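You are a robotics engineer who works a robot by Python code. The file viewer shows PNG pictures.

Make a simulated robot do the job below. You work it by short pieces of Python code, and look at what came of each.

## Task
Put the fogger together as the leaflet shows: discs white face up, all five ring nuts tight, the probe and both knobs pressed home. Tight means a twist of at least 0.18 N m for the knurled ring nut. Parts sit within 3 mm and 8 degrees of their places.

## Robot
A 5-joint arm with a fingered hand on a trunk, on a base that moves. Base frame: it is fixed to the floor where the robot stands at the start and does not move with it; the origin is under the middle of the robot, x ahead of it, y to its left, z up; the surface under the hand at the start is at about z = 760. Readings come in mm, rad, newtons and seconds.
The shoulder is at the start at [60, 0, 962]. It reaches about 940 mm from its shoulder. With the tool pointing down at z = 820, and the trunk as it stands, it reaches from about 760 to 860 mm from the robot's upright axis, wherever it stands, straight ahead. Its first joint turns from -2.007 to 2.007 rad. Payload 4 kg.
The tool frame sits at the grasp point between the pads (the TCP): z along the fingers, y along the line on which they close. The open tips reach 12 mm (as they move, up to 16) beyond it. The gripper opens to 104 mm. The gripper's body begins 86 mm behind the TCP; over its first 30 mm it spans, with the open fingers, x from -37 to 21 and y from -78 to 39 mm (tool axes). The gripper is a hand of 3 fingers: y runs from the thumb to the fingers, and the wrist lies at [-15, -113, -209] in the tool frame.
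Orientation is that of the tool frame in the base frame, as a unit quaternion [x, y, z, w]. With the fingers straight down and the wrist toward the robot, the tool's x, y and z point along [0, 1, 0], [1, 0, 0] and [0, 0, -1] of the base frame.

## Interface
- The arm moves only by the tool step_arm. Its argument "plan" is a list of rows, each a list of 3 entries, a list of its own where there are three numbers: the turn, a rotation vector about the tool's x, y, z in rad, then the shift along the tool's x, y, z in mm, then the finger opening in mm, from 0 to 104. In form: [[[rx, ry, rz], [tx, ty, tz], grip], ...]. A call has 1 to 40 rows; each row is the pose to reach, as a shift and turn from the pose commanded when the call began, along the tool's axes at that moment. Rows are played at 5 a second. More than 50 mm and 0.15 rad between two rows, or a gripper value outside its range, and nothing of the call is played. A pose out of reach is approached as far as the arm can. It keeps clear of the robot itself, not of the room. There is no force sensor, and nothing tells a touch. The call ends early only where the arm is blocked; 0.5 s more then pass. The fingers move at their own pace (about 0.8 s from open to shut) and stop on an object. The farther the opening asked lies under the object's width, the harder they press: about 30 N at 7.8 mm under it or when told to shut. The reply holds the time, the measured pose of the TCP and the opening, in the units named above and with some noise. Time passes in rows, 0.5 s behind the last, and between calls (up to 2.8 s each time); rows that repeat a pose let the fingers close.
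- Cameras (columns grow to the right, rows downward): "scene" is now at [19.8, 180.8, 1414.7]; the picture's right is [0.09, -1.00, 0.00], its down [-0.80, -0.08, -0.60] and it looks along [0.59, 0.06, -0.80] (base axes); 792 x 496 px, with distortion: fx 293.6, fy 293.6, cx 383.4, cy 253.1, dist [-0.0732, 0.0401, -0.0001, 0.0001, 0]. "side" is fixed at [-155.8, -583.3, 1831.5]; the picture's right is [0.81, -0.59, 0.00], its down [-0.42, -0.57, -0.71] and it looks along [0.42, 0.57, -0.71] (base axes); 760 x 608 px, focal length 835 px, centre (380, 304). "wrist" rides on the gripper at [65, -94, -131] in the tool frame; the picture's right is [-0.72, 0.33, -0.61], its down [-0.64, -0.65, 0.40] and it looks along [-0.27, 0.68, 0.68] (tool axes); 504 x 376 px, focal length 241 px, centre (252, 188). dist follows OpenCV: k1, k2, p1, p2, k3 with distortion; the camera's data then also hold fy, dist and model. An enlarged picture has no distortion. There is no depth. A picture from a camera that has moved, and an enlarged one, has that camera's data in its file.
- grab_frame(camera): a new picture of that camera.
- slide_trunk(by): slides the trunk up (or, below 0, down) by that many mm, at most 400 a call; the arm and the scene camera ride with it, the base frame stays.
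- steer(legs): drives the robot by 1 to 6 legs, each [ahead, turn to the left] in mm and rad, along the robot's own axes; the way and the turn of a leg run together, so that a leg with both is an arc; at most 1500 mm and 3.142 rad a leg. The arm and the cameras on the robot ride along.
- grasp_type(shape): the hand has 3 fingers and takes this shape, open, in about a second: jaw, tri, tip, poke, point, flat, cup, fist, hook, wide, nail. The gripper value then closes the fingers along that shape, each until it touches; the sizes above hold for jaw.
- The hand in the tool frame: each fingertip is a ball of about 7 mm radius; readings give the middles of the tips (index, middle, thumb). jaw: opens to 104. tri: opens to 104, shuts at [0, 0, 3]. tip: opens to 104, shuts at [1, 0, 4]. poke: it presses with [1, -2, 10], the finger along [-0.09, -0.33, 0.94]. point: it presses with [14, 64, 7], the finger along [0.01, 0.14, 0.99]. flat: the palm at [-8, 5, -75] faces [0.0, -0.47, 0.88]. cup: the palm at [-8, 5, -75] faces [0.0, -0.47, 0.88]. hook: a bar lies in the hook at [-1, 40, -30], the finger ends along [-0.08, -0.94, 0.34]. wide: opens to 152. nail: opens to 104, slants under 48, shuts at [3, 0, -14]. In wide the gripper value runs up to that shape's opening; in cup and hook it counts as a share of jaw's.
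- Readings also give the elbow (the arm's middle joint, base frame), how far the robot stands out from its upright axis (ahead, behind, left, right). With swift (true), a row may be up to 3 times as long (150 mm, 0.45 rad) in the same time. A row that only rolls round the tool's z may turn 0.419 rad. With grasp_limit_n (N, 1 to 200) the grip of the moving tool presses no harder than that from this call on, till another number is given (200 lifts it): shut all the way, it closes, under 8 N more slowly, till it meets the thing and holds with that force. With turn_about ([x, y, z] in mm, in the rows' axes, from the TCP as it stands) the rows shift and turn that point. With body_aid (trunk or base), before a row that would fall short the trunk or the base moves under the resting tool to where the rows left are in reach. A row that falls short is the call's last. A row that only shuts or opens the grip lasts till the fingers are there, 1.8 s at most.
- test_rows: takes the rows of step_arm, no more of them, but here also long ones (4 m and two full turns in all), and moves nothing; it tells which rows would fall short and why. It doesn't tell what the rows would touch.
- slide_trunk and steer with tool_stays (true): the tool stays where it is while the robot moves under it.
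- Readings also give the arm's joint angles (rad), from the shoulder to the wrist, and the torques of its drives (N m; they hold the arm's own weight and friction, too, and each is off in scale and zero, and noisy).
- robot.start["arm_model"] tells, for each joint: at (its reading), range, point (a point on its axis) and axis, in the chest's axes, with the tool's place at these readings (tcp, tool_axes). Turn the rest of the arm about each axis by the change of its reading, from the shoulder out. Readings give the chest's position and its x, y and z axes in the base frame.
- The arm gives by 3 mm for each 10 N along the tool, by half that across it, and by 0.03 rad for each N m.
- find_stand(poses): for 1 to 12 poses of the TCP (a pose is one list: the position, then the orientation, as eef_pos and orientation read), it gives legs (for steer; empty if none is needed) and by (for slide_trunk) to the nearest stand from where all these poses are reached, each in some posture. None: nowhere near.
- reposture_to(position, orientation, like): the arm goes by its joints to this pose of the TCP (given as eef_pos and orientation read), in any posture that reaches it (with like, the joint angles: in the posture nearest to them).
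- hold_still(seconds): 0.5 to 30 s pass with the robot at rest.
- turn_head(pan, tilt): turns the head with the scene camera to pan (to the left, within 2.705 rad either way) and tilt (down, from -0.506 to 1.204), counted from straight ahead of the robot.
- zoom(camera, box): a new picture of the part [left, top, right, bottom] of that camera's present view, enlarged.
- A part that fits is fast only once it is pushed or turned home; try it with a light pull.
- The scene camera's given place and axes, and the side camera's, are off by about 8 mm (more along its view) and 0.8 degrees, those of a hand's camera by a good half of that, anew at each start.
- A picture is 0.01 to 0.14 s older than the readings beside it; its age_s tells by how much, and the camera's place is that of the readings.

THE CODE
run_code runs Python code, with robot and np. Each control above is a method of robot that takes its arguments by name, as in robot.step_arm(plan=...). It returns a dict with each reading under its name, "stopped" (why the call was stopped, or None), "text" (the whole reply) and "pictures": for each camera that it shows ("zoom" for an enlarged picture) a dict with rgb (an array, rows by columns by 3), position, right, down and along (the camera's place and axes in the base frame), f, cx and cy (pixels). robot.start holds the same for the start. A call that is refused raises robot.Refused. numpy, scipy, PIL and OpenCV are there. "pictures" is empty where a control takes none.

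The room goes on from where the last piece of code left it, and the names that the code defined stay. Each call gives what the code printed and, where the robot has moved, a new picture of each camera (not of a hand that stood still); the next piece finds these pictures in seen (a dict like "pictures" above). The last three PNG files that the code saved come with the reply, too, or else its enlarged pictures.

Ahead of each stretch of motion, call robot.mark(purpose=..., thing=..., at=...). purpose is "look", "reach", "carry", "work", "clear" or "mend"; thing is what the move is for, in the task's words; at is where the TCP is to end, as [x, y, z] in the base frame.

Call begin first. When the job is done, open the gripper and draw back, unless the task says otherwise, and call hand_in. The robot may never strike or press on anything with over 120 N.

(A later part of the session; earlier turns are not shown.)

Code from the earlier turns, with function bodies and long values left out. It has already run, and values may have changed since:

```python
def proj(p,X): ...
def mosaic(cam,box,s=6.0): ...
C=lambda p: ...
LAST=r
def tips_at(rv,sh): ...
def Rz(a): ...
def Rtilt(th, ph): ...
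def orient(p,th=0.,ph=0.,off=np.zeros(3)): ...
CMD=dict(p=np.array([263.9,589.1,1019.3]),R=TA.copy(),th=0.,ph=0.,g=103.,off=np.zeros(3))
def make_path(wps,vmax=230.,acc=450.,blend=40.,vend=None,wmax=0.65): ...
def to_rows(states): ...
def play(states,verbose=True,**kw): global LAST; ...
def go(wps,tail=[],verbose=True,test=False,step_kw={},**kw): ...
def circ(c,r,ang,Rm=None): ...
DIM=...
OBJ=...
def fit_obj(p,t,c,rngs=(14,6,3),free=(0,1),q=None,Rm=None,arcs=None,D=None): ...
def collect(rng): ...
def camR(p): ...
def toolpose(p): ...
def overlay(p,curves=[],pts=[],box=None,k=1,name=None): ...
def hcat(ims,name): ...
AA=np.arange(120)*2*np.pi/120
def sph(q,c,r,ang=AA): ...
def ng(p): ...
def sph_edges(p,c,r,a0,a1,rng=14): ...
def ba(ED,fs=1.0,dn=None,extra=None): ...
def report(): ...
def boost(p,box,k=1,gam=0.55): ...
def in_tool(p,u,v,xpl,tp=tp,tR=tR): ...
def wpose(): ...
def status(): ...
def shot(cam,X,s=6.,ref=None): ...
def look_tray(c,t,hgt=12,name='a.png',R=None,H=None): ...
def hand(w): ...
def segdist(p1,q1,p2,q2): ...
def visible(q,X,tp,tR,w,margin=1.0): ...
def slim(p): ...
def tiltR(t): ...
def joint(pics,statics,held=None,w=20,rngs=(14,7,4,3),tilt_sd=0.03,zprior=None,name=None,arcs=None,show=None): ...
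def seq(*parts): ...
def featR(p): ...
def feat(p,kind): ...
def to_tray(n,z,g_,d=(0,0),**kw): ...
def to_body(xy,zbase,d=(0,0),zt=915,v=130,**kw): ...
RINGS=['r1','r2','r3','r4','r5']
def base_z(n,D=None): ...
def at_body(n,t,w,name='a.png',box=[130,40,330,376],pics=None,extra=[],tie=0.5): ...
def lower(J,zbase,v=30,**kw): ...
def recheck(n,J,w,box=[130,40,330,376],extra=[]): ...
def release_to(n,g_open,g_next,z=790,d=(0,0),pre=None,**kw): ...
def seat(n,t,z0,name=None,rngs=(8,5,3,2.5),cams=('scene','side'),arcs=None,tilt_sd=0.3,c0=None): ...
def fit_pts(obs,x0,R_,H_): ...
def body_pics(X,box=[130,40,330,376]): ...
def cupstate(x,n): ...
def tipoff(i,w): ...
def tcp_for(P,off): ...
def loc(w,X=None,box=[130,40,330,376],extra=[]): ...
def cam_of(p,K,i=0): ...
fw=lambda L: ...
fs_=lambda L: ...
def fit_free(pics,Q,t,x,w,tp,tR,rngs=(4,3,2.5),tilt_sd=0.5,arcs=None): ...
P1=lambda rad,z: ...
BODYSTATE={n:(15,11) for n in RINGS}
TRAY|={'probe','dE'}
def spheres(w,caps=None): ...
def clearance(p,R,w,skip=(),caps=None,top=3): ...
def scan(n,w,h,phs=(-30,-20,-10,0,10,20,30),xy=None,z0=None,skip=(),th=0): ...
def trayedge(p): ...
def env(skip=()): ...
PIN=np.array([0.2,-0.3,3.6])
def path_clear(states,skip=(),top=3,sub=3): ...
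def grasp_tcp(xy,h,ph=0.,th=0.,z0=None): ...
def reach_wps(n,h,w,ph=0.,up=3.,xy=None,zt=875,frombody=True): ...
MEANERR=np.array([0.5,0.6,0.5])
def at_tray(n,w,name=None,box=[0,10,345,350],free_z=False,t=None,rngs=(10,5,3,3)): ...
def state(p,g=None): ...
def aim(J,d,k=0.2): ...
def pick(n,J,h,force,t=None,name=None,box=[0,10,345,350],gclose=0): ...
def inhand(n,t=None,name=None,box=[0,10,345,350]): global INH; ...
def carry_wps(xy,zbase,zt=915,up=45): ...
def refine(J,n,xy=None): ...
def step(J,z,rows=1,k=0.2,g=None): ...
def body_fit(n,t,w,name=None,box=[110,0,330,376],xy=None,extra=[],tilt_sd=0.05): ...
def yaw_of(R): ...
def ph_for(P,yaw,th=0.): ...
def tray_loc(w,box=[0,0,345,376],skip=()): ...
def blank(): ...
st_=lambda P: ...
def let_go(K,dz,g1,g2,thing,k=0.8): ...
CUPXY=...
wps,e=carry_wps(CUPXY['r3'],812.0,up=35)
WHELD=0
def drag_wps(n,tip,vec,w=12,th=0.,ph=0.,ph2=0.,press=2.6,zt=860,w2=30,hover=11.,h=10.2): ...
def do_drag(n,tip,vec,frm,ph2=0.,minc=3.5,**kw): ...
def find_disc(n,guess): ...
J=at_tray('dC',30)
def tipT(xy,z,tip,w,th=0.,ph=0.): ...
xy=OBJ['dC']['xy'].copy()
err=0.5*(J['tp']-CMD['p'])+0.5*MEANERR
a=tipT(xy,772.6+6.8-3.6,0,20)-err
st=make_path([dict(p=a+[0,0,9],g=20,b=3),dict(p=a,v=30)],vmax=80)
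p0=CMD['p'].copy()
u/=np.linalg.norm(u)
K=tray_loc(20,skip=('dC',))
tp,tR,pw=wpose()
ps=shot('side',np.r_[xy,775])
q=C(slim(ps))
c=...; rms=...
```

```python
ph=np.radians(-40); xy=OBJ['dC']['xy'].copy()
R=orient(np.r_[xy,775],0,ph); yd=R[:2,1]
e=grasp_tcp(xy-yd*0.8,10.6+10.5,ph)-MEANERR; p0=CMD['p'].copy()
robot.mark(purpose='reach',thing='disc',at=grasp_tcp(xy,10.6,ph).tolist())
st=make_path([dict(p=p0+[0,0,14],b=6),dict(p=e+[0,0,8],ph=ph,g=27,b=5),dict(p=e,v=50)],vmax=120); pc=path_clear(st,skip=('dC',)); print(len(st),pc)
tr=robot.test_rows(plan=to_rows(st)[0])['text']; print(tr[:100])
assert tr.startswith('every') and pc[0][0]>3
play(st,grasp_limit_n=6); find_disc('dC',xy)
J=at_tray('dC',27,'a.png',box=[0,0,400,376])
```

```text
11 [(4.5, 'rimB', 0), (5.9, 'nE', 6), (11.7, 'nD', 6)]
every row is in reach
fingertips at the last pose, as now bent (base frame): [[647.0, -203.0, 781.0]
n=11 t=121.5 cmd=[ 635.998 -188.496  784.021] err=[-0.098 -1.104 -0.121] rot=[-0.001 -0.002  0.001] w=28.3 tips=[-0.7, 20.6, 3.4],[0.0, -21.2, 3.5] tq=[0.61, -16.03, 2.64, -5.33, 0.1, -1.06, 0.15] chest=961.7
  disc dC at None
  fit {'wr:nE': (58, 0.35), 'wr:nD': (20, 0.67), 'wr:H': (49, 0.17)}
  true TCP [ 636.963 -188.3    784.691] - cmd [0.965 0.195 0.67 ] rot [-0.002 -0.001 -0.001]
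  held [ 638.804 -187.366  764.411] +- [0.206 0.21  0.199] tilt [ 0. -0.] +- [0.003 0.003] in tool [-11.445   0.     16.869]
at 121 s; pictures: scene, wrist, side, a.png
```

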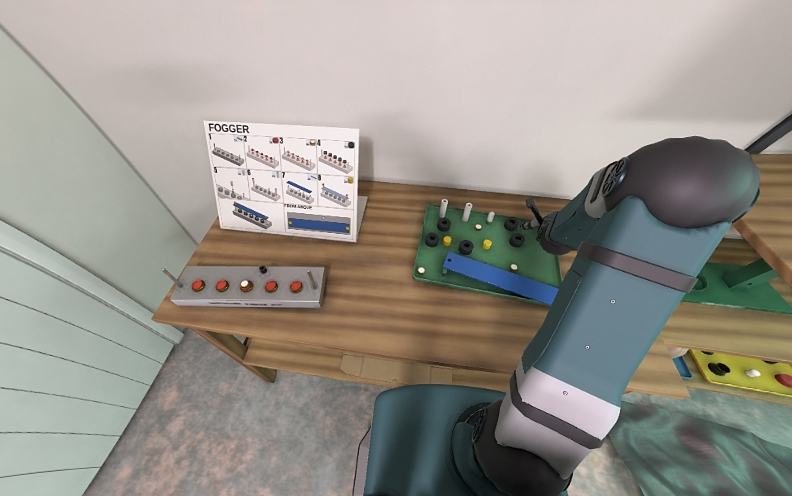

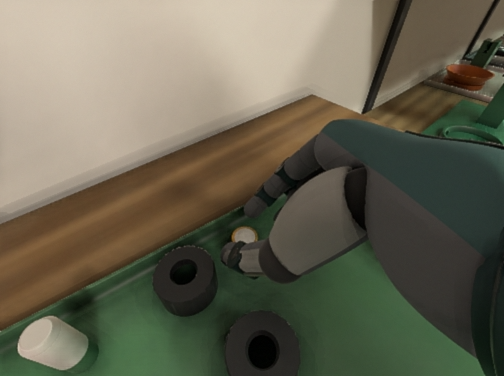

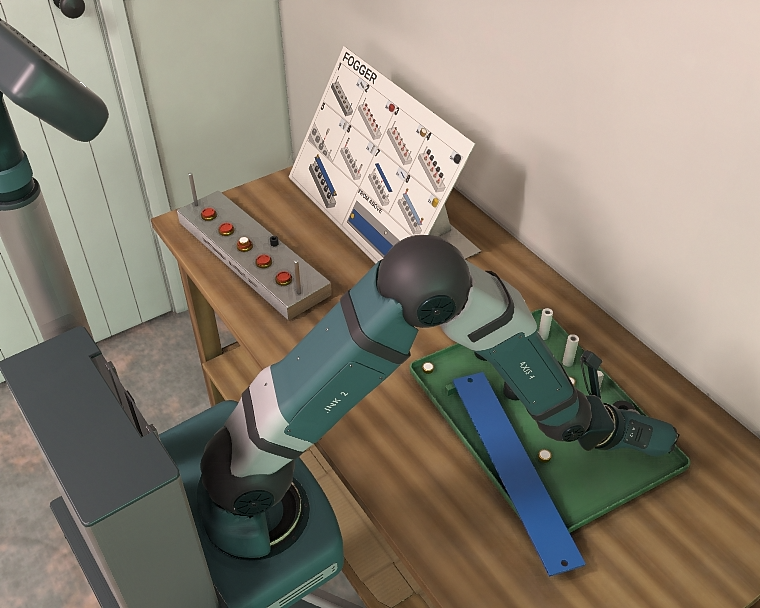

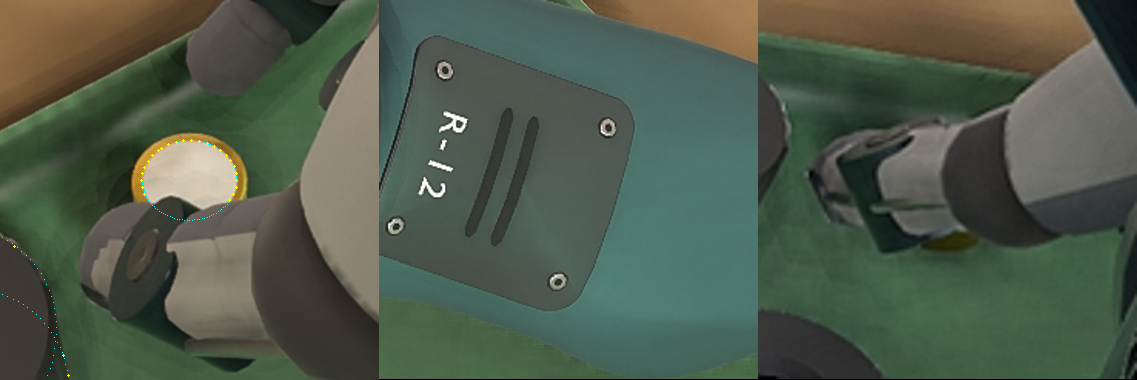

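```python
def descend(n,J,h,dy=0.,rows=2,w=27,box=[0,0,400,376]):
    R=J['tR']; tgt=np.r_[J['c'][:2]+R[:2,1]*dy,DIM['floor']+h-3.6]-R@PIN; p=aim(J,tgt-J['tp']); p0=CMD['p']
    play(np.array([state(np.r_[p[:2],p0[2]+(p[2]-p0[2])*(i+1)/rows]) for i in range(rows)]))
    OBJ[n]['xy']=J['c'][:2].copy(); return at_tray(n,w,None,box=box)
BX=[0,0,400,376]
J=descend('dC',J,11.8,dy=-0.6)
assert abs(LAST['joint torques'][5]+0.95)<0.6
Jh=pick('dC',J,10.5,6,name='b.png',box=BX)
assert 10<LAST['width']<22 and abs(Jh['lat'])<1.5 and Jh['h']<11.8
TRAY.discard('dC')
wps,e=carry_wps(CUPXY['r1'],812.0,up=35); WHELD=16; st=make_path(wps); pc=path_clear(st,skip=('r1',)); print(pc); WHELD=0
tr=robot.test_rows(plan=to_rows(st)[0])['text']; print(tr[:100])
assert pc[0][0]>3 and tr.startswith('every')
robot.mark(purpose='carry',thing='disc',at=[float(e[0]),float(e[1]),817])
play(st)
J=body_fit('r1','disc',16,'a.png',xy=CUPXY['r1'],box=[60,60,330,376])
```

```text
n=2 t=122.3 cmd=[ 635.61  -188.525  774.587] err=[-0.51  -0.675  2.413] rot=[-0.    -0.002  0.   ] w=28.2 tips=[-0.7, 20.6, 3.4],[0.6, -21.0, 2.7] tq=[0.91, -15.25, 2.98, -4.06, 0.1, -0.83, -0.04] chest=961.8
  fit {'wr:nE': (59, 0.36), 'wr:nD': (23, 0.63), 'wr:H': (72, 0.23), 'sc:H': (6, 0.34)}
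  true TCP [ 636.745 -188.192  776.672] - cmd [1.136 0.333 2.085] rot [-0.001 -0.    -0.003]
  held [ 638.827 -187.262  764.454] +- [0.189 0.176 0.196] tilt [-0. -0.] +- [0.003 0.003] in tool [-6.108  0.126 10.825]
n=2 t=123.1 cmd=[ 635.778 -189.064  772.155] err=[-0.078 -1.336  3.445] rot=[-0.003  0.004 -0.002] w=16.6 tips=[1.7, 16.9, 4.9],[0.8, -17.0, 3.5] tq=[0.09, -12.01, 3.33, -2.3, 0.04, 0.28, 0.02] chest=961.8
  fit {'wr:nE': (60, 0.35), 'wr:nD': (20, 0.73), 'wr:H': (51, 0.07), 'sc:H': (6, 0.1)}
  true TCP [ 636.022 -188.974  776.912] - cmd [0.245 0.09  4.757] rot [-0.004  0.001 -0.004]
  held [ 638.556 -187.635  765.774] +- [0.756 0.616 1.148] tilt [-0.002  0.002] +- [0.024 0.021] in tool [-4.97  -0.064 10.372]
  grip: lateral 0.40 h 12.11
Traceback (most recent call last):
  File "code64", line 10, in <module>
    assert 10<LAST['width']<22 and abs(Jh['lat'])<1.5 and Jh['h']<11.8
           ^^^^^^^^^^^^^^^^^^^^^^^^^^^^^^^^^^^^^^^^^^^^^^^^^^^^^^^^^^^
AssertionError
at 123 s; pictures: scene, wrist, side, b.png
```

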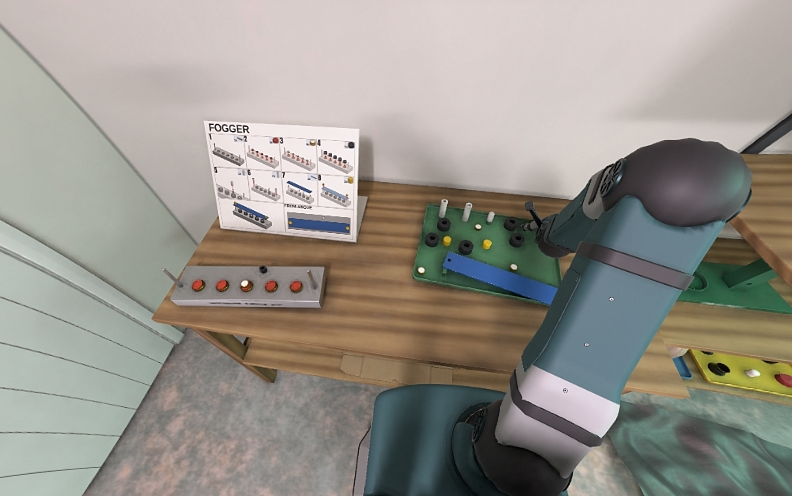

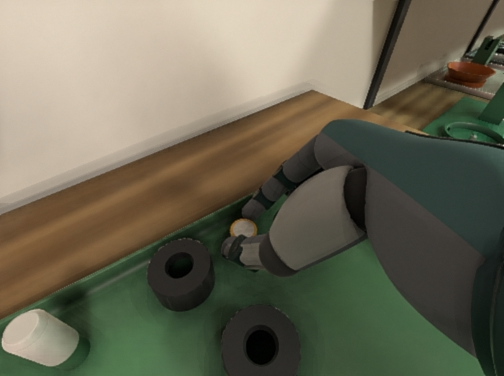

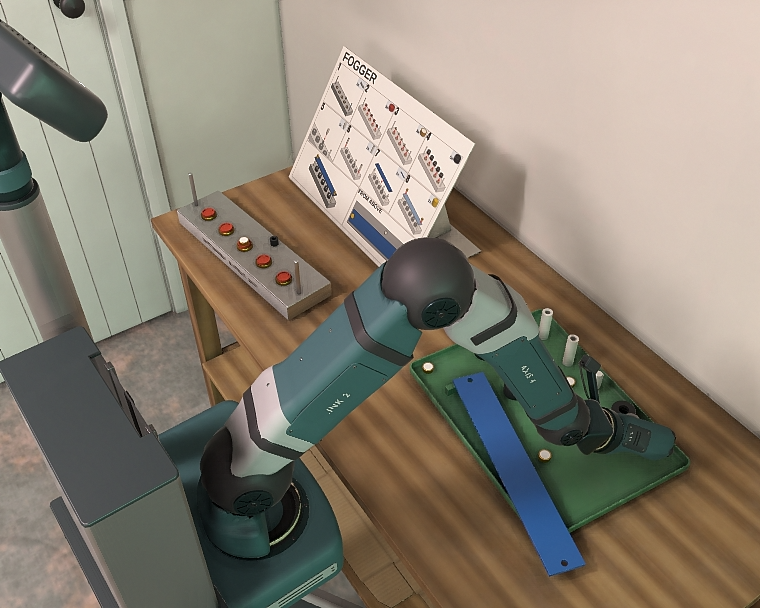

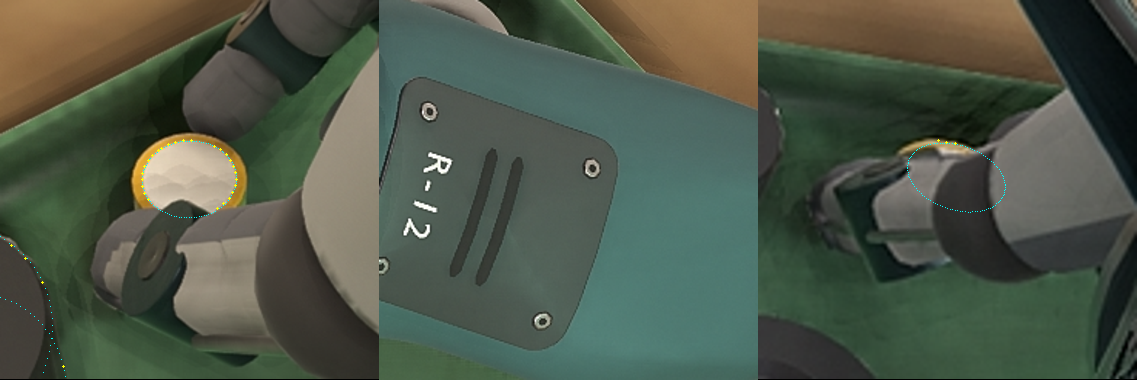

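```python
p0=CMD['p'].copy(); v=np.array([-13.5,-4.0])
robot.mark(purpose='work',thing='disc',at=(p0+np.r_[v,4]).tolist())
play(seq(dict(w=[dict(p=p0+[0,0,4.2])],vmax=30),[0],dict(w=[dict(p=p0+np.r_[v,4.6])],vmax=35),[27]))
ph=np.radians(-5); xy=OBJ['dC']['xy']+v; e=grasp_tcp(xy,10.6+10.5,ph)-MEANERR; p0=CMD['p'].copy()
st=make_path([dict(p=p0+[0,0,13],b=6),dict(p=e+[0,0,3],ph=ph,g=30,b=2),dict(p=e,v=50)],vmax=120); pc=path_clear(st,skip=('dC',)); print(len(st),pc)
robot.mark(purpose='reach',thing='disc',at=grasp_tcp(xy,10.6,ph).tolist())
play(st); OBJ['dC']['xy']=xy; find_disc('dC',xy)
J=at_tray('dC',30,'a.png',box=BX)
scan('dC',30,11,phs=(-5,))
```

```text
n=7 t=125.8 cmd=[ 622.278 -193.064  776.755] err=[ 0.522 -1.136 -1.155] rot=[-0.002  0.    -0.   ] w=25.9 tips=[0.3, 21.3, 4.1],[0.1, -21.4, 2.3] tq=[0.65, -15.46, 2.93, -4.81, 0.02, -0.98, 0.06] chest=961.7
9 [(6.1, 'nD', 7), (7.9, 'rimB', 0), (16.0, 'nE', 6)]
n=9 t=128.0 cmd=[ 624.836 -192.559  784.961] err=[ 0.064 -0.341 -0.161] rot=[-0.001 -0.001  0.002] w=31.6 tips=[0.3, 21.3, 4.1],[-0.6, -22.4, 2.3] tq=[0.99, -16.37, 2.57, -7.14, -0.02, -0.78, 0.22] chest=961.7
  disc dC at [ 625.839 -191.404]
  fit {'wr:nE': (53, 0.34), 'wr:nD': (43, 0.62), 'wr:H': (61, 0.23), 'si:H': (72, 0.2)}
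  true TCP [ 625.725 -192.53   784.763] - cmd [ 0.89   0.03  -0.198] rot [-0.001  0.001 -0.004]
  held [ 625.578 -191.702  764.776] +- [0.124 0.1   0.142] tilt [-0. -0.] +- [0.003 0.003] in tool [-1.085 -0.537 19.968]
dC w30: -5:3.7 rimB#0 |
at 128 s; pictures: scene, wrist, side, a.png
```

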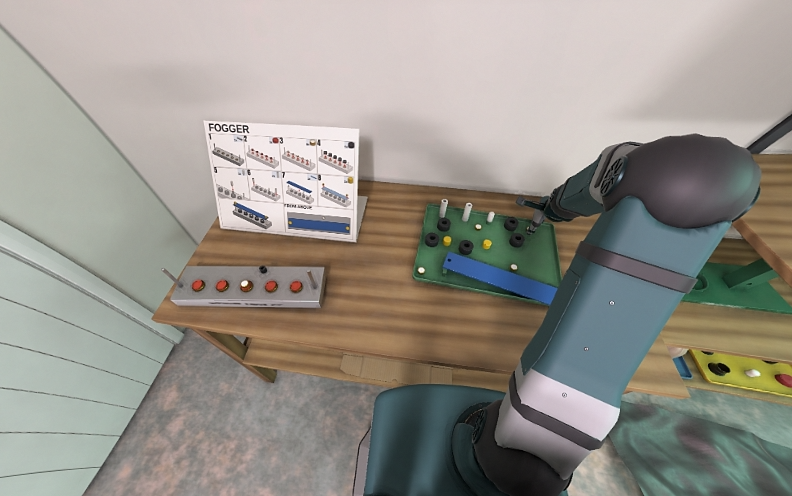

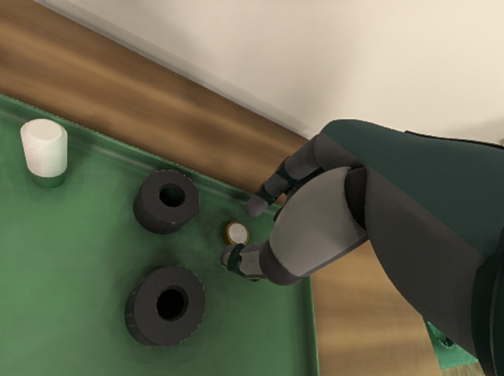

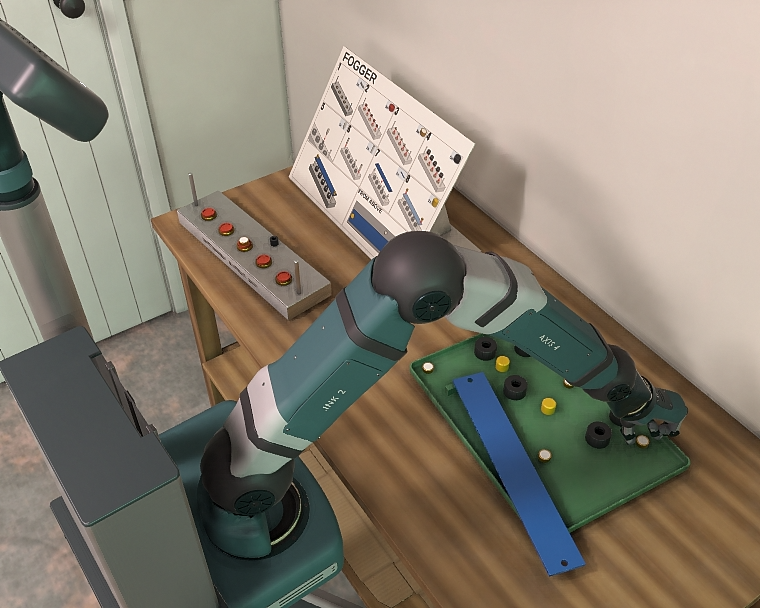

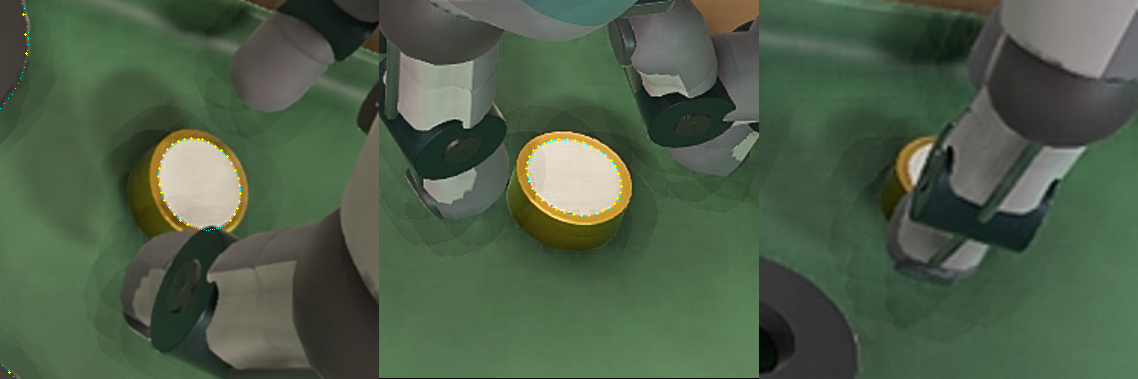

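```python
def pick2(n,J,h,force,t=None,name=None,box=BX):
    c=J['c']; R=J['tR']; tgt=np.r_[c[:2],DIM['floor']+h-3.6]-R@PIN; p=aim(J,tgt-J['tp'],0.25); p0=CMD['p']; OBJ[n]['xy']=c[:2].copy()
    play(np.array([state(np.r_[p[:2],0.35*p0[2]+0.65*p[2]]),state(p),state(p,0)]),grasp_limit_n=force)
    return inhand(n,t,name,box)
def carry_disc(n,r,Jh,box=[110,0,330,376]):
    global WHELD
    assert 10<LAST['width']<22 and abs(Jh['lat'])<1.6 and Jh['h']<12.0
    TRAY.discard(n)
    wps,e=carry_wps(CUPXY[r],812.0,up=25); WHELD=16; st=make_path(wps); pc=path_clear(st,skip=(r,)); print(pc); WHELD=0
    assert pc[0][0]>3
    robot.mark(purpose='carry',thing='disc',at=[float(e[0]),float(e[1]),819])
    play(st)
    return body_fit(r,'disc',16,'a.png',xy=CUPXY[r],box=box)
Jh=pick2('dC',J,10.9,6)
J=carry_disc('dC','r1',Jh,box=[110,100,330,376])
```

```text
n=3 t=130.4 cmd=[ 624.813 -192.467  775.284] err=[-0.913  0.267  0.316] rot=[-0.     0.002  0.001] w=18.0 tips=[1.0, 13.6, 2.6],[0.3, -14.4, 1.8] tq=[0.86, -15.65, 2.76, -5.22, -0.06, -0.73, 0.18] chest=961.7
  fit {'wr:nE': (53, 0.28), 'wr:nD': (51, 0.36), 'wr:H': (50, 0.21), 'si:H': (65, 0.19)}
  true TCP [ 625.032 -191.801  775.946] - cmd [0.219 0.666 0.662] rot [-0.001  0.003 -0.002]
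  held [ 624.817 -191.545  765.223] +- [0.179 0.148 0.183] tilt [-0.    -0.003] +- [0.013 0.014] in tool [-0.843 -0.323 10.69 ]
  grip: lateral -0.40 h 10.76
[(9.8, 'rimB', 1), (10.3, 'L', 3), (15.7, 'nD', 7)]
n=30 t=136.8 cmd=[333.148 671.94  822.223] err=[-0.148 -1.24   0.677] rot=[0.001 0.002 0.002] w=16.3 tips=[1.0, 13.6, 2.6],[1.5, -15.6, 3.1] tq=[0.96, -21.5, 2.79, -7.73, 0.05, -0.97, 0.14] chest=961.7
  fit {'wr:r1': (27, 0.07), 'wr:r2': (34, 0.24)}
  true TCP [334.913 671.542 824.108] - cmd [ 1.765 -0.398  1.885] rot [ 0.    -0.001  0.002]
  fit {'wr:r1': (27, 0.07), 'wr:r2': (34, 0.23), 'wr:H': (40, 0.1), 'sc:r1': (35, 0.05), 'sc:r2': (35, 0.06), 'sc:r3': (24, 0.09), 'sc:H': (4, 0.75)}
  true TCP [334.974 671.558 823.979] - cmd [ 1.826 -0.382  1.756] rot [ 0.    -0.001  0.002]
  held [334.477 672.166 813.155] +- [0.858 0.652 1.147] tilt [ 0.019 -0.016] +- [0.03  0.019] in tool [-0.196  0.279 10.847]
  base at [334.385 672.109 813.295] => shift [-0.98   0.199] slip [0.708 0.506 0.021] tilt [ 1.065 -0.938]
at 137 s; pictures: scene, wrist, side, a.png
```

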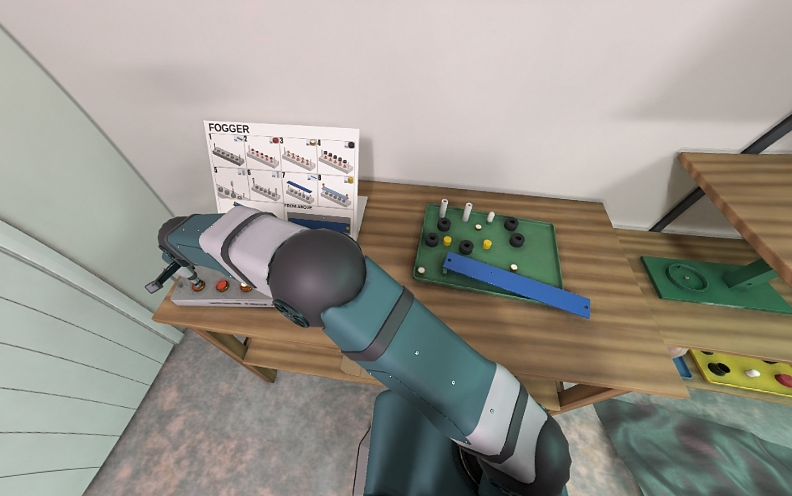

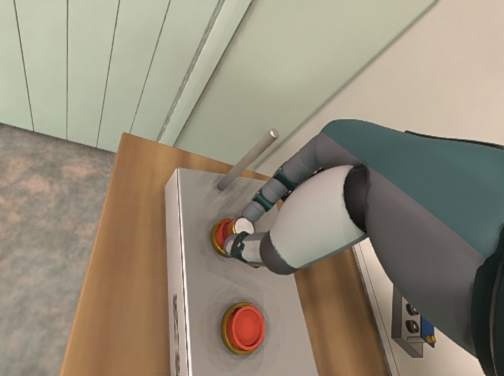

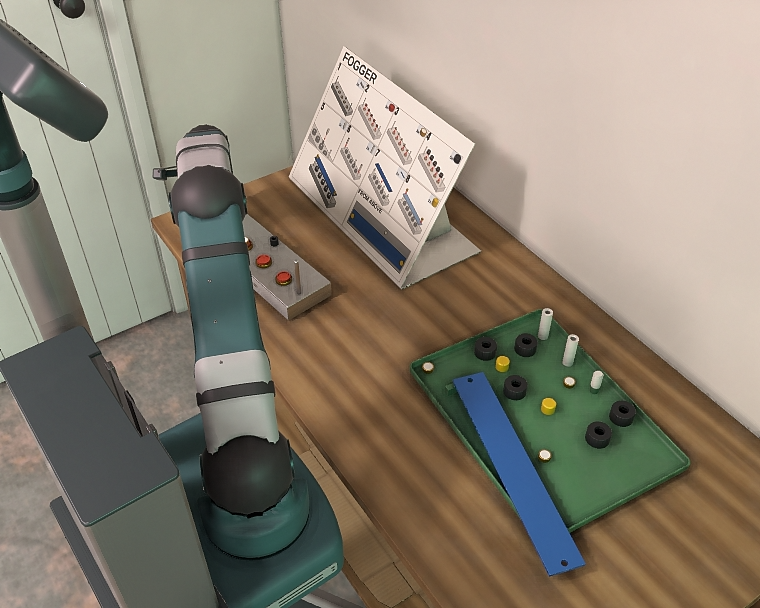

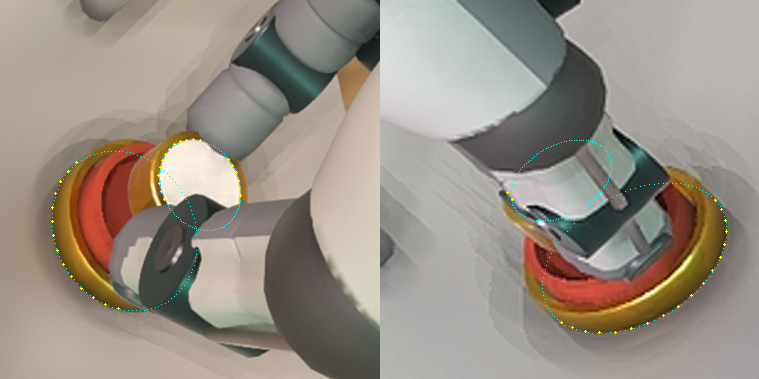

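```python
def set_disc(J,r,box=[110,0,330,376]):
    K=J
    for it in range(4):
        step(K,808.0,k=0.2 if it==0 else 0.1)
        K=body_fit(r,'disc',16,None,xy=CUPXY[r],box=box)
        assert np.linalg.norm(K['tilt'])<0.12
        if np.linalg.norm(K['d'])<0.55 and K['z']<809.2: break
    else: raise Exception('not aligned')
    robot.mark(purpose='clear',thing='disc',at=(CMD['p']+[0,0,30]).tolist())
    play(seq([18,27]),verbose=False)
    X=np.r_[OBJ[r]['xy'],810]; pics=[mosaic('wrist',box,s=3.5),shot('scene',X)]
    Kd=joint(pics,dict(wrist=RINGS,scene=RINGS),held=('disc',np.r_[CUPXY[r],806]),w=27,rngs=(12,7,4,3),tilt_sd=0.2,name='b.png')
    print('  seated',Kd['c'][:2]-CUPXY[r],Kd['c'][2],np.degrees(Kd['tilt'])); BODYSTATE[r]=(15,17)
    assert np.linalg.norm(Kd['tilt'])<0.06
    return Kd
set_disc(J,'r1',box=[110,100,330,376])
scan('dA',28,11,phs=(3,4,5,6,7))
ph=np.radians(4.7); wps=reach_wps('dA',11,28,ph,up=10.5,zt=885); st=make_path(wps); pc=path_clear(st,skip=('dA','r1')); print(len(st),pc)
assert pc[0][0]>4.5
robot.mark(purpose='reach',thing='disc',at=grasp_tcp(OBJ['dA']['xy'],11,ph).tolist())
play(st); J=at_tray('dA',28,'a.png')
```

```text
n=1 t=137.4 cmd=[332.434 671.942 817.179] err=[-0.034  0.058  0.821] rot=[0.001 0.002 0.003] w=16.3 tips=[1.0, 13.6, 2.6],[0.2, -13.9, 3.6] tq=[0.5, -21.13, 2.57, -7.52, 0.02, -1.06, 0.2] chest=961.7
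  fit {'wr:r1': (22, 0.19), 'wr:r2': (35, 0.27)}
  true TCP [333.884 671.541 818.581] - cmd [ 1.45  -0.4    1.402] rot [-0.    -0.     0.002]
  fit {'wr:r1': (22, 0.08), 'wr:r2': (35, 0.27), 'wr:H': (40, 0.08), 'sc:r1': (33, 0.06), 'sc:r2': (35, 0.06), 'sc:r3': (22, 0.13), 'sc:H': (4, 0.47)}
  true TCP [334.099 671.584 818.172] - cmd [ 1.665 -0.358  0.993] rot [-0.    -0.     0.002]
  held [333.887 672.384 806.965] +- [0.742 0.596 0.981] tilt [ 0.02 -0.02] +- [0.03  0.019] in tool [-0.39   0.583 11.216]
  base at [333.584 672.192 807.431] => shift [-0.178  0.116] slip [0.657 0.587 0.075] tilt [ 1.119 -1.146]
  fit {'wr:r1': (19, 0.15), 'wr:r2': (35, 0.29), 'wr:H': (72, 0.06), 'sc:r1': (19, 0.07), 'sc:r2': (35, 0.08), 'sc:r3': (22, 0.08), 'sc:H': (8, 0.12)}
  true TCP [333.669 671.555 818.578] - cmd [ 1.235 -0.386  1.399] rot [-0.    -0.     0.002]
  held [333.314 671.895 806.587] +- [0.437 0.392 0.562] tilt [ 0.003 -0.012] +- [0.019 0.017] in tool [-0.569  0.112 11.987]
  seated [-0.091 -0.413] 806.5872687346957 [ 0.166 -0.697]
dA w28: 3:4.9 probe#14 | 4:6.4 probe#14 | 5:7.2 tB#4 | 6:5.4 tB#4 | 7:3.7 tB#4 | 
26 [(8.1, 'probe', 14), (9.2, 'tB', 3), (9.8, 'L', 3)]
n=26 t=144.3 cmd=[620.508 -39.85  785.396] err=[-0.108  0.65   1.204] rot=[ 0.001 -0.    -0.002] w=28.6 tips=[0.1, 19.0, 4.2],[0.0, -22.2, 3.4] tq=[1.0, -15.85, 3.03, -5.84, 0.0, -0.98, 0.15] chest=961.7
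  fit {'wr:tA': (72, 0.22), 'wr:nE': (5, 1.02), 'wr:kA': (64, 0.28), 'wr:nD': (13, 0.86), 'wr:tB': (68, 0.15), 'wr:nB': (63, 0.26), 'wr:kB': (46, 0.55), 'wr:nC': (40, 1.03), 'wr:H': (52, 0.15), 'si:H': (54, 0.1), 'sc:H': (22, 0.08)}
  true TCP [621.592 -37.965 786.282] - cmd [1.084 1.885 0.885] rot [ 0.001  0.001 -0.003]
  held [620.492 -39.461 764.563] +- [0.128 0.086 0.13 ] tilt [-0. -0.] +- [0.003 0.003] in tool [ 0.296 -1.111 21.768]
at 144 s; pictures: scene, wrist, side, b.png, a.png
```

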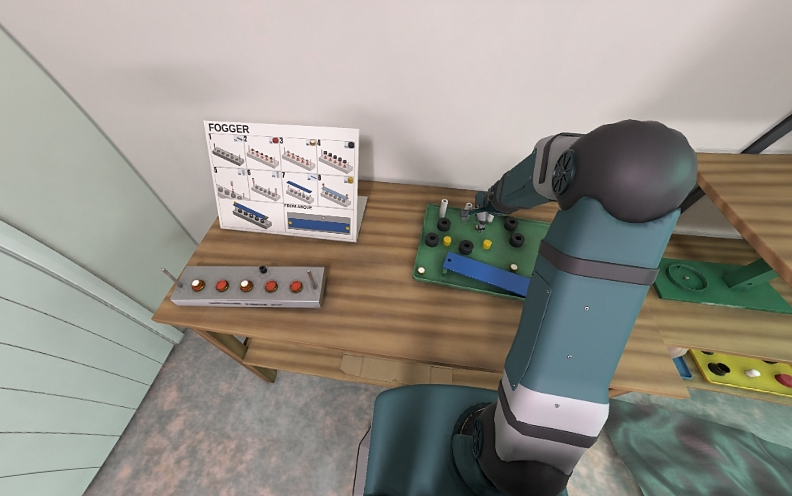

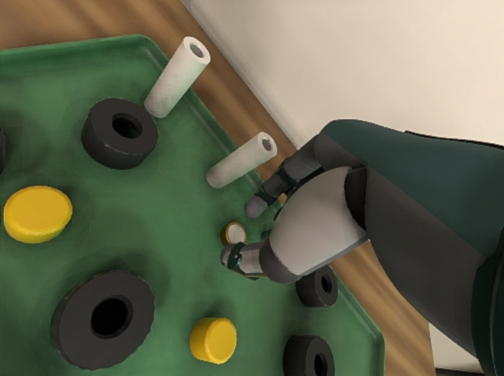

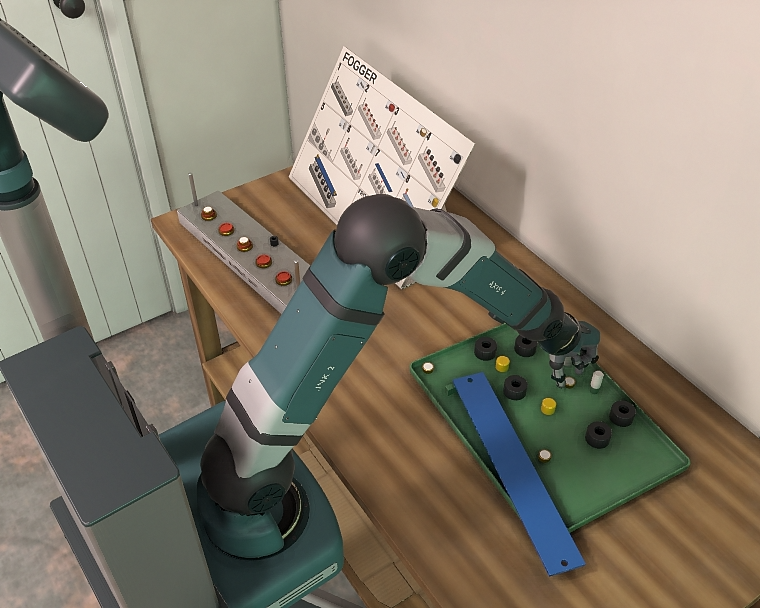

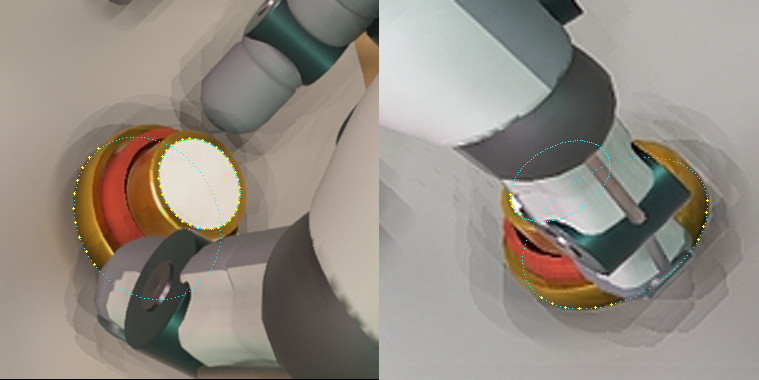

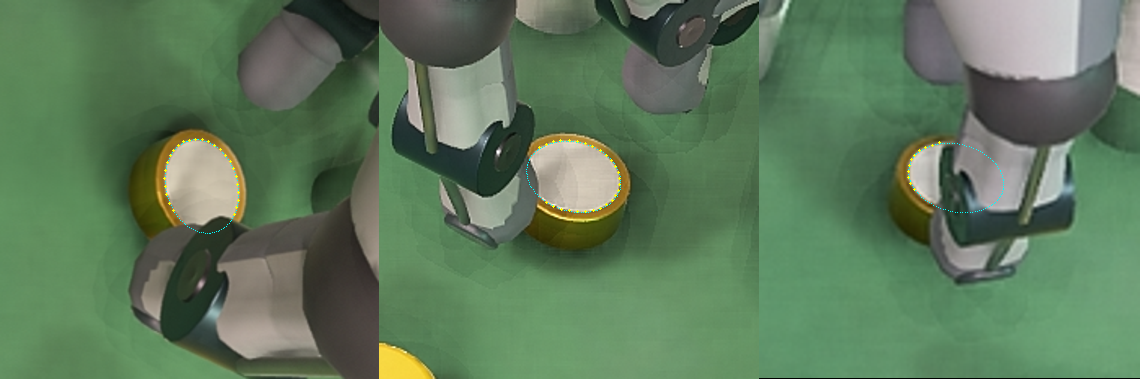

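```python
Jh=pick2('dA',J,10.9,6)
J=carry_disc('dA','r2',Jh)
set_disc(J,'r2')
for n,L in [('dB',12),('dE',14)]:
    res=[]
    for w in (45,55,65,75,85):
        for phd in (-25,-15,-8,0,8,15):
            for az in (-15,0,15):
                for zc in (12.5,):
                    ph=np.radians(phd); xy=OBJ[n]['xy']; a0=yaw_of(orient(np.r_[xy,775],0,ph)); a=(np.radians(-18) if n=='dB' else np.radians(-15))+np.radians(az); u=np.array([np.cos(a),np.sin(a)])
                    d0=9.55+np.sqrt(64-(zc-8.9)**2)+1.0; cs=[]
                    for s in (0,L):
                        P=np.r_[xy-u*(d0-s),DIM['floor']+zc]; T=tipT(P[:2],P[2],2,w,0,ph); cs.append(clearance(T,orient(T,0,ph),w,skip=(n,))[0])
                    res.append((min(cs[0][0],cs[1][0]-2),w,phd,round(np.degrees(a)),cs))
    for r_ in sorted(res,key=lambda r:-r[0])[:4]: print(n,r_)
```

```text
n=3 t=145.7 cmd=[619.856 -40.925 774.507] err=[-1.456  1.025  2.893] rot=[ 0.001 -0.003 -0.004] w=15.9 tips=[-0.1, 14.9, 4.1],[-0.6, -16.5, 4.3] tq=[0.9, -14.72, 2.85, -6.26, 0.14, -0.78, 0.16] chest=961.8
  fit {'wr:tA': (72, 0.27), 'wr:kA': (60, 0.33), 'wr:nD': (36, 1.39), 'wr:tB': (70, 0.13), 'wr:nB': (66, 0.29), 'wr:kB': (72, 0.53), 'wr:nC': (48, 0.97), 'wr:H': (50, 0.09), 'si:H': (45, 0.12), 'sc:H': (24, 0.06)}
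  true TCP [620.34  -39.689 776.72 ] - cmd [0.484 1.236 2.213] rot [ 0.002 -0.001 -0.004]
  held [619.64  -39.493 764.717] +- [0.173 0.14  0.163] tilt [ 0.    -0.007] +- [0.013 0.015] in tool [ 1.203 -0.665 11.946]
  grip: lateral 0.31 h 12.00
[(5.2, 'probe', 14), (10.0, 'tB', 3), (21.2, 'kB', 7)]
n=25 t=151.3 cmd=[338.954 610.299 823.504] err=[-0.254 -0.199  1.396] rot=[-0.001  0.003  0.004] w=16.3 tips=[1.4, 13.1, 3.2],[-1.1, -15.1, 2.8] tq=[1.0, -20.24, 3.12, -7.4, 0.1, -0.91, 0.21] chest=961.7
  fit {'wr:r1': (35, 0.09), 'wr:r2': (32, 0.15), 'wr:r3': (35, 0.28)}
  true TCP [339.925 610.798 824.448] - cmd [0.971 0.499 0.944] rot [-0.002  0.003  0.003]
  fit {'wr:r1': (35, 0.07), 'wr:r2': (32, 0.14), 'wr:r3': (35, 0.25), 'wr:H': (46, 0.08), 'sc:r1': (7, 0.15), 'sc:r2': (35, 0.08), 'sc:r3': (35, 0.09), 'sc:r4': (35, 0.11), 'sc:H': (15, 0.03)}
  true TCP [339.948 610.798 824.404] - cmd [0.994 0.499 0.899] rot [-0.002  0.003  0.002]
  held [338.951 610.384 813.305] +- [0.589 0.499 0.714] tilt [-0.018  0.011] +- [0.023 0.015] in tool [ 1.677 -0.747 10.998]
  base at [339.37  610.666 812.753] => shift [-0.343 -0.323] slip [ 0.217  0.321 -0.372] tilt [-1.034  0.642]
n=1 t=151.8 cmd=[338.71  609.956 818.831] err=[-0.11   0.944  0.769] rot=[0.001 0.003 0.004] w=13.9 tips=[0.5, 13.2, 3.1],[-0.3, -16.8, 4.3] tq=[0.63, -19.61, 2.83, -7.18, -0.05, -0.86, 0.26] chest=961.7
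  fit {'wr:r1': (35, 0.08), 'wr:r2': (28, 0.12), 'wr:r3': (35, 0.25)}
  true TCP [339.915 609.988 820.058] - cmd [1.205 0.032 1.227] rot [-0.002  0.001  0.004]
  fit {'wr:r1': (35, 0.09), 'wr:r2': (28, 0.11), 'wr:r3': (35, 0.28), 'wr:H': (48, 0.19), 'sc:r2': (32, 0.06), 'sc:r3': (35, 0.07), 'sc:r4': (35, 0.07), 'sc:H': (15, 0.11)}
  true TCP [339.978 610.012 819.956] - cmd [1.268 0.056 1.125] rot [-0.002  0.001  0.003]
  held [338.66  609.856 808.236] +- [0.616 0.533 0.749] tilt [ 0.034 -0.01 ] +- [0.026 0.016] in tool [ 2.138 -0.613 11.584]
  base at [338.914 610.028 807.899] => shift [0.113 0.316] slip [ 0.781  0.297 -0.011] tilt [ 1.972 -0.599]
  fit {'wr:r1': (35, 0.08), 'wr:r2': (26, 0.14), 'wr:r3': (35, 0.29), 'wr:H': (69, 0.08), 'sc:r2': (19, 0.06), 'sc:r3': (35, 0.08), 'sc:r4': (35, 0.07), 'sc:H': (18, 0.07)}
  true TCP [339.908 610.001 820.487] - cmd [1.198 0.045 1.656] rot [-0.002  0.001  0.004]
  held [339.186 609.753 806.123] +- [0.495 0.388 0.584] tilt [ 0.005 -0.012] +- [0.017 0.015] in tool [ 1.763 -0.504 14.267]
  seated [ 0.158 -0.59 ] 806.1233150119516 [ 0.283 -0.703]
dB (5.4, 85, -15, -33, [(5.4, 'bar', 6), (16.2, 'nD', 1)])
dB (5.4, 85, -15, -3, [(5.4, 'bar', 6), (17.0, 'bar', 6)])
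dB (5.3, 85, 15, -33, [(5.3, 'bar', 6), (10.6, 'nD', 0)])
dB (5.1, 85, 15, -3, [(5.4, 'bar', 6), (7.1, 'nD', 0)])
dE (-0.7, 85, 0, -30, [(-0.7, 'rimF', 6), (8.6, 'rimL', 6)])
dE (-0.8, 75, 0, -30, [(-0.8, 'rimF', 6), (8.6, 'rimL', 6)])
dE (-0.8, 85, 8, -30, [(-0.8, 'rimF', 6), (8.4, 'rimL', 6)])
dE (-0.9, 65, -15, -30, [(-0.9, 'rimF', 6), (7.4, 'rimL', 0)])
at 153 s; pictures: scene, wrist, side, a.png, b.png
```

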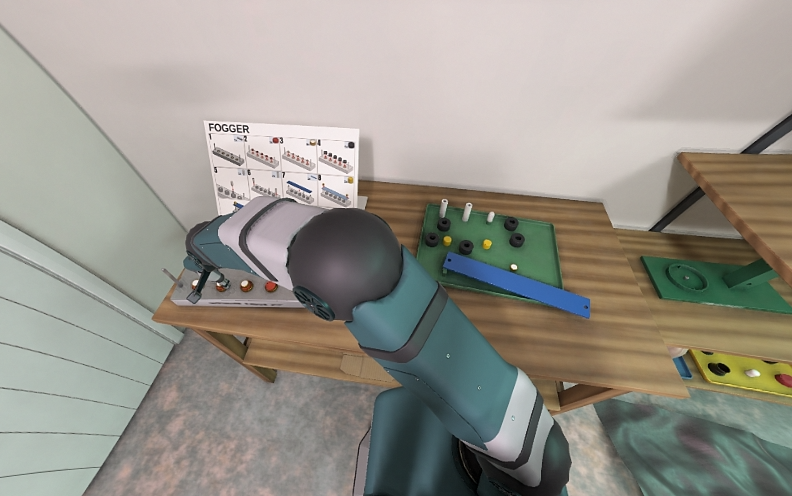

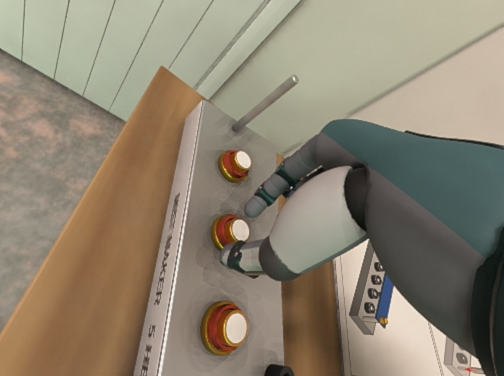

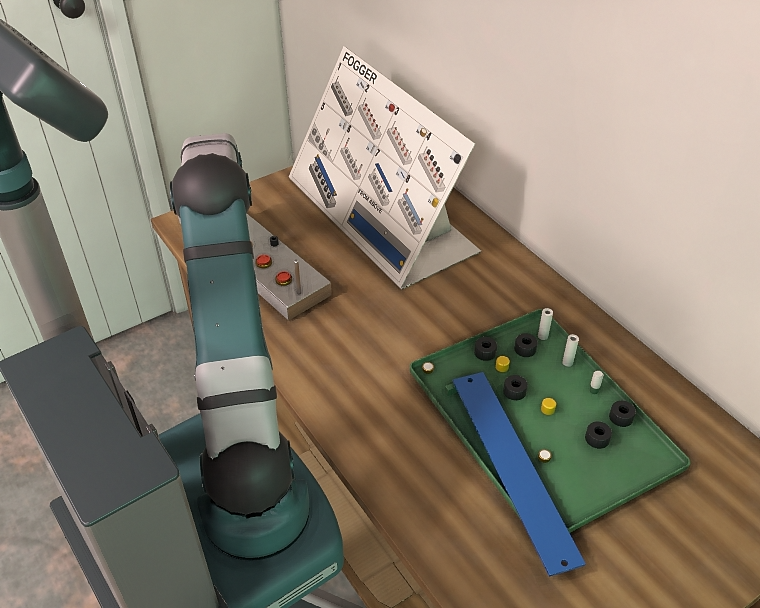

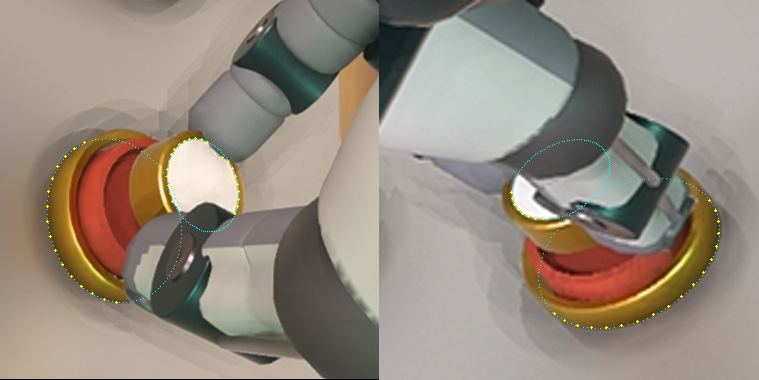

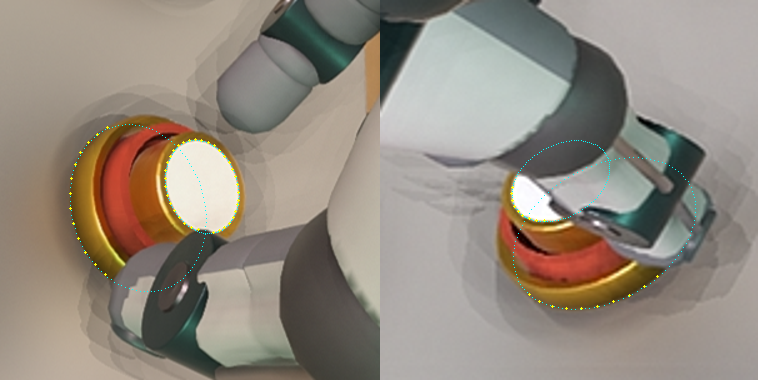

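```python
def thumb_hover(n,u,w,ph,d0,zc):
    xy=OBJ[n]['xy']; a=tipT(xy-u*d0,DIM['floor']+zc,2,w,0,ph)-MEANERR; p0=CMD['p']
    wps=[dict(p=[p0[0],p0[1],915],b=40),dict(p=[420,330,920],b=90,g=w,ph=0.5*(ph+CMD['ph'])),dict(p=[a[0],a[1],860],b=35,ph=ph),dict(p=a+[0,0,20],v=150,b=5),dict(p=a,v=50)]
    st=make_path(wps); pc=path_clear(st,skip=tuple(RINGS)); print(len(st),pc); assert pc[0][0]>2
    robot.mark(purpose='work',thing='disc',at=tipT(xy,DIM['floor']+12,2,w,0,ph).tolist())
    play(st); J=at_tray(n,w,'a.png',box=[0,0,400,376]); OBJ[n]['xy']=J['c'][:2].copy(); return J
def push_and_centre(n,J,u,w,d0,zc,L,ph2=0.):
    xy=OBJ[n]['xy'].copy(); ph=CMD['ph']; err=0.7*(J['tp']-CMD['p'])+0.3*MEANERR
    a=tipT(xy-u*d0,DIM['floor']+zc,2,w,0,ph)-err; b=tipT(xy-u*(17-L),DIM['floor']+zc,2,w,0,ph)-err
    e=grasp_tcp(xy+u*L,21.5,ph2)-MEANERR
    st=make_path([dict(p=a,v=40,b=1.5),dict(p=b,v=30,b=0.5),dict(p=b+np.r_[-u*1.5,13],v=50,b=4),dict(p=e+[0,0,4],g=30,ph=ph2,v=50,b=2),dict(p=e,v=20)],vmax=80)
    print(len(st),path_clear(st,skip=(n,)))
    play(st); OBJ[n]['xy']=xy+u*L; find_disc(n,OBJ[n]['xy'].copy())
    J=at_tray(n,30,'a.png',box=[0,0,400,376]); scan(n,30,11,phs=(np.degrees(ph2),),xy=J['c'][:2]); return J
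uB=np.array([np.cos(np.radians(-18)),np.sin(np.radians(-18))]); ph=np.radians(-15)
J=thumb_hover('dB',uB,80,ph,16,21)
print(LAST['fingertips'],tipoff(2,80))
J=push_and_centre('dB',J,uB,80,18.3,11.8,15)
```

```text
25 [(6.2, 'bar', 6), (6.6, 'dB', 6), (23.1, 'nD', 0)]
n=25 t=158.6 cmd=[ 505.545 -149.018  787.886] err=[-0.245 -1.182 -2.086] rot=[ 0.    -0.002 -0.001] w=80.4 tips=[1.0, 47.2, 4.3],[0.0, -47.7, 2.8] tq=[0.05, -11.43, 3.16, -5.04, 0.02, -0.95, 0.14] chest=961.7
  fit {'wr:nE': (62, 0.22), 'wr:nD': (67, 0.62), 'wr:tB': (23, 0.11), 'wr:kB': (72, 0.19), 'wr:nC': (11, 0.37), 'wr:H': (44, 0.15), 'si:H': (21, 0.15), 'sc:H': (24, 0.03)}
  true TCP [ 505.066 -148.58   786.974] - cmd [-0.479  0.438 -0.912] rot [-0.001 -0.003 -0.001]
  held [ 485.088 -121.522  764.532] +- [0.121 0.119 0.158] tilt [-0.  0.] +- [0.003 0.003] in tool [  1.424 -32.839  23.548]
[[1.0, 47.2, 4.3], [-8.5, -4.0, -47.4], [0.0, -47.7, 2.8]] [  0.  -48.    3.1]
12 [(4.6, 'bar', 6), (13.1, 'nD', 0), (55.3, 'rimR', 14)]
n=12 t=161.5 cmd=[ 499.078 -127.04   785.392] err=[-1.678 -0.26   1.208] rot=[ 0.002 -0.003 -0.   ] w=31.7 tips=[0.0, 19.8, 4.7],[-0.2, -23.6, 2.6] tq=[0.59, -11.41, 2.97, -5.77, 0.08, -0.77, 0.3] chest=961.7
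  disc dB at [ 496.217 -124.583]
  fit {'wr:nE': (63, 0.69), 'wr:kA': (12, 0.47), 'wr:nD': (42, 0.88), 'wr:tB': (34, 0.09), 'wr:nB': (22, 0.22), 'wr:kB': (72, 0.28), 'wr:nC': (62, 0.33), 'wr:H': (51, 0.12), 'si:H': (63, 0.11), 'sc:H': (22, 0.02)}
  true TCP [ 499.134 -126.49   785.697] - cmd [0.056 0.549 0.305] rot [ 0.001 -0.001 -0.001]
  held [ 496.163 -124.673  764.526] +- [0.117 0.097 0.138] tilt [-0. -0.] +- [0.003 0.003] in tool [ 0.824 -3.365 21.174]
dB w30: 0.0:3.2 bar#8 |
at 161 s; pictures: scene, wrist, side, a.png
```

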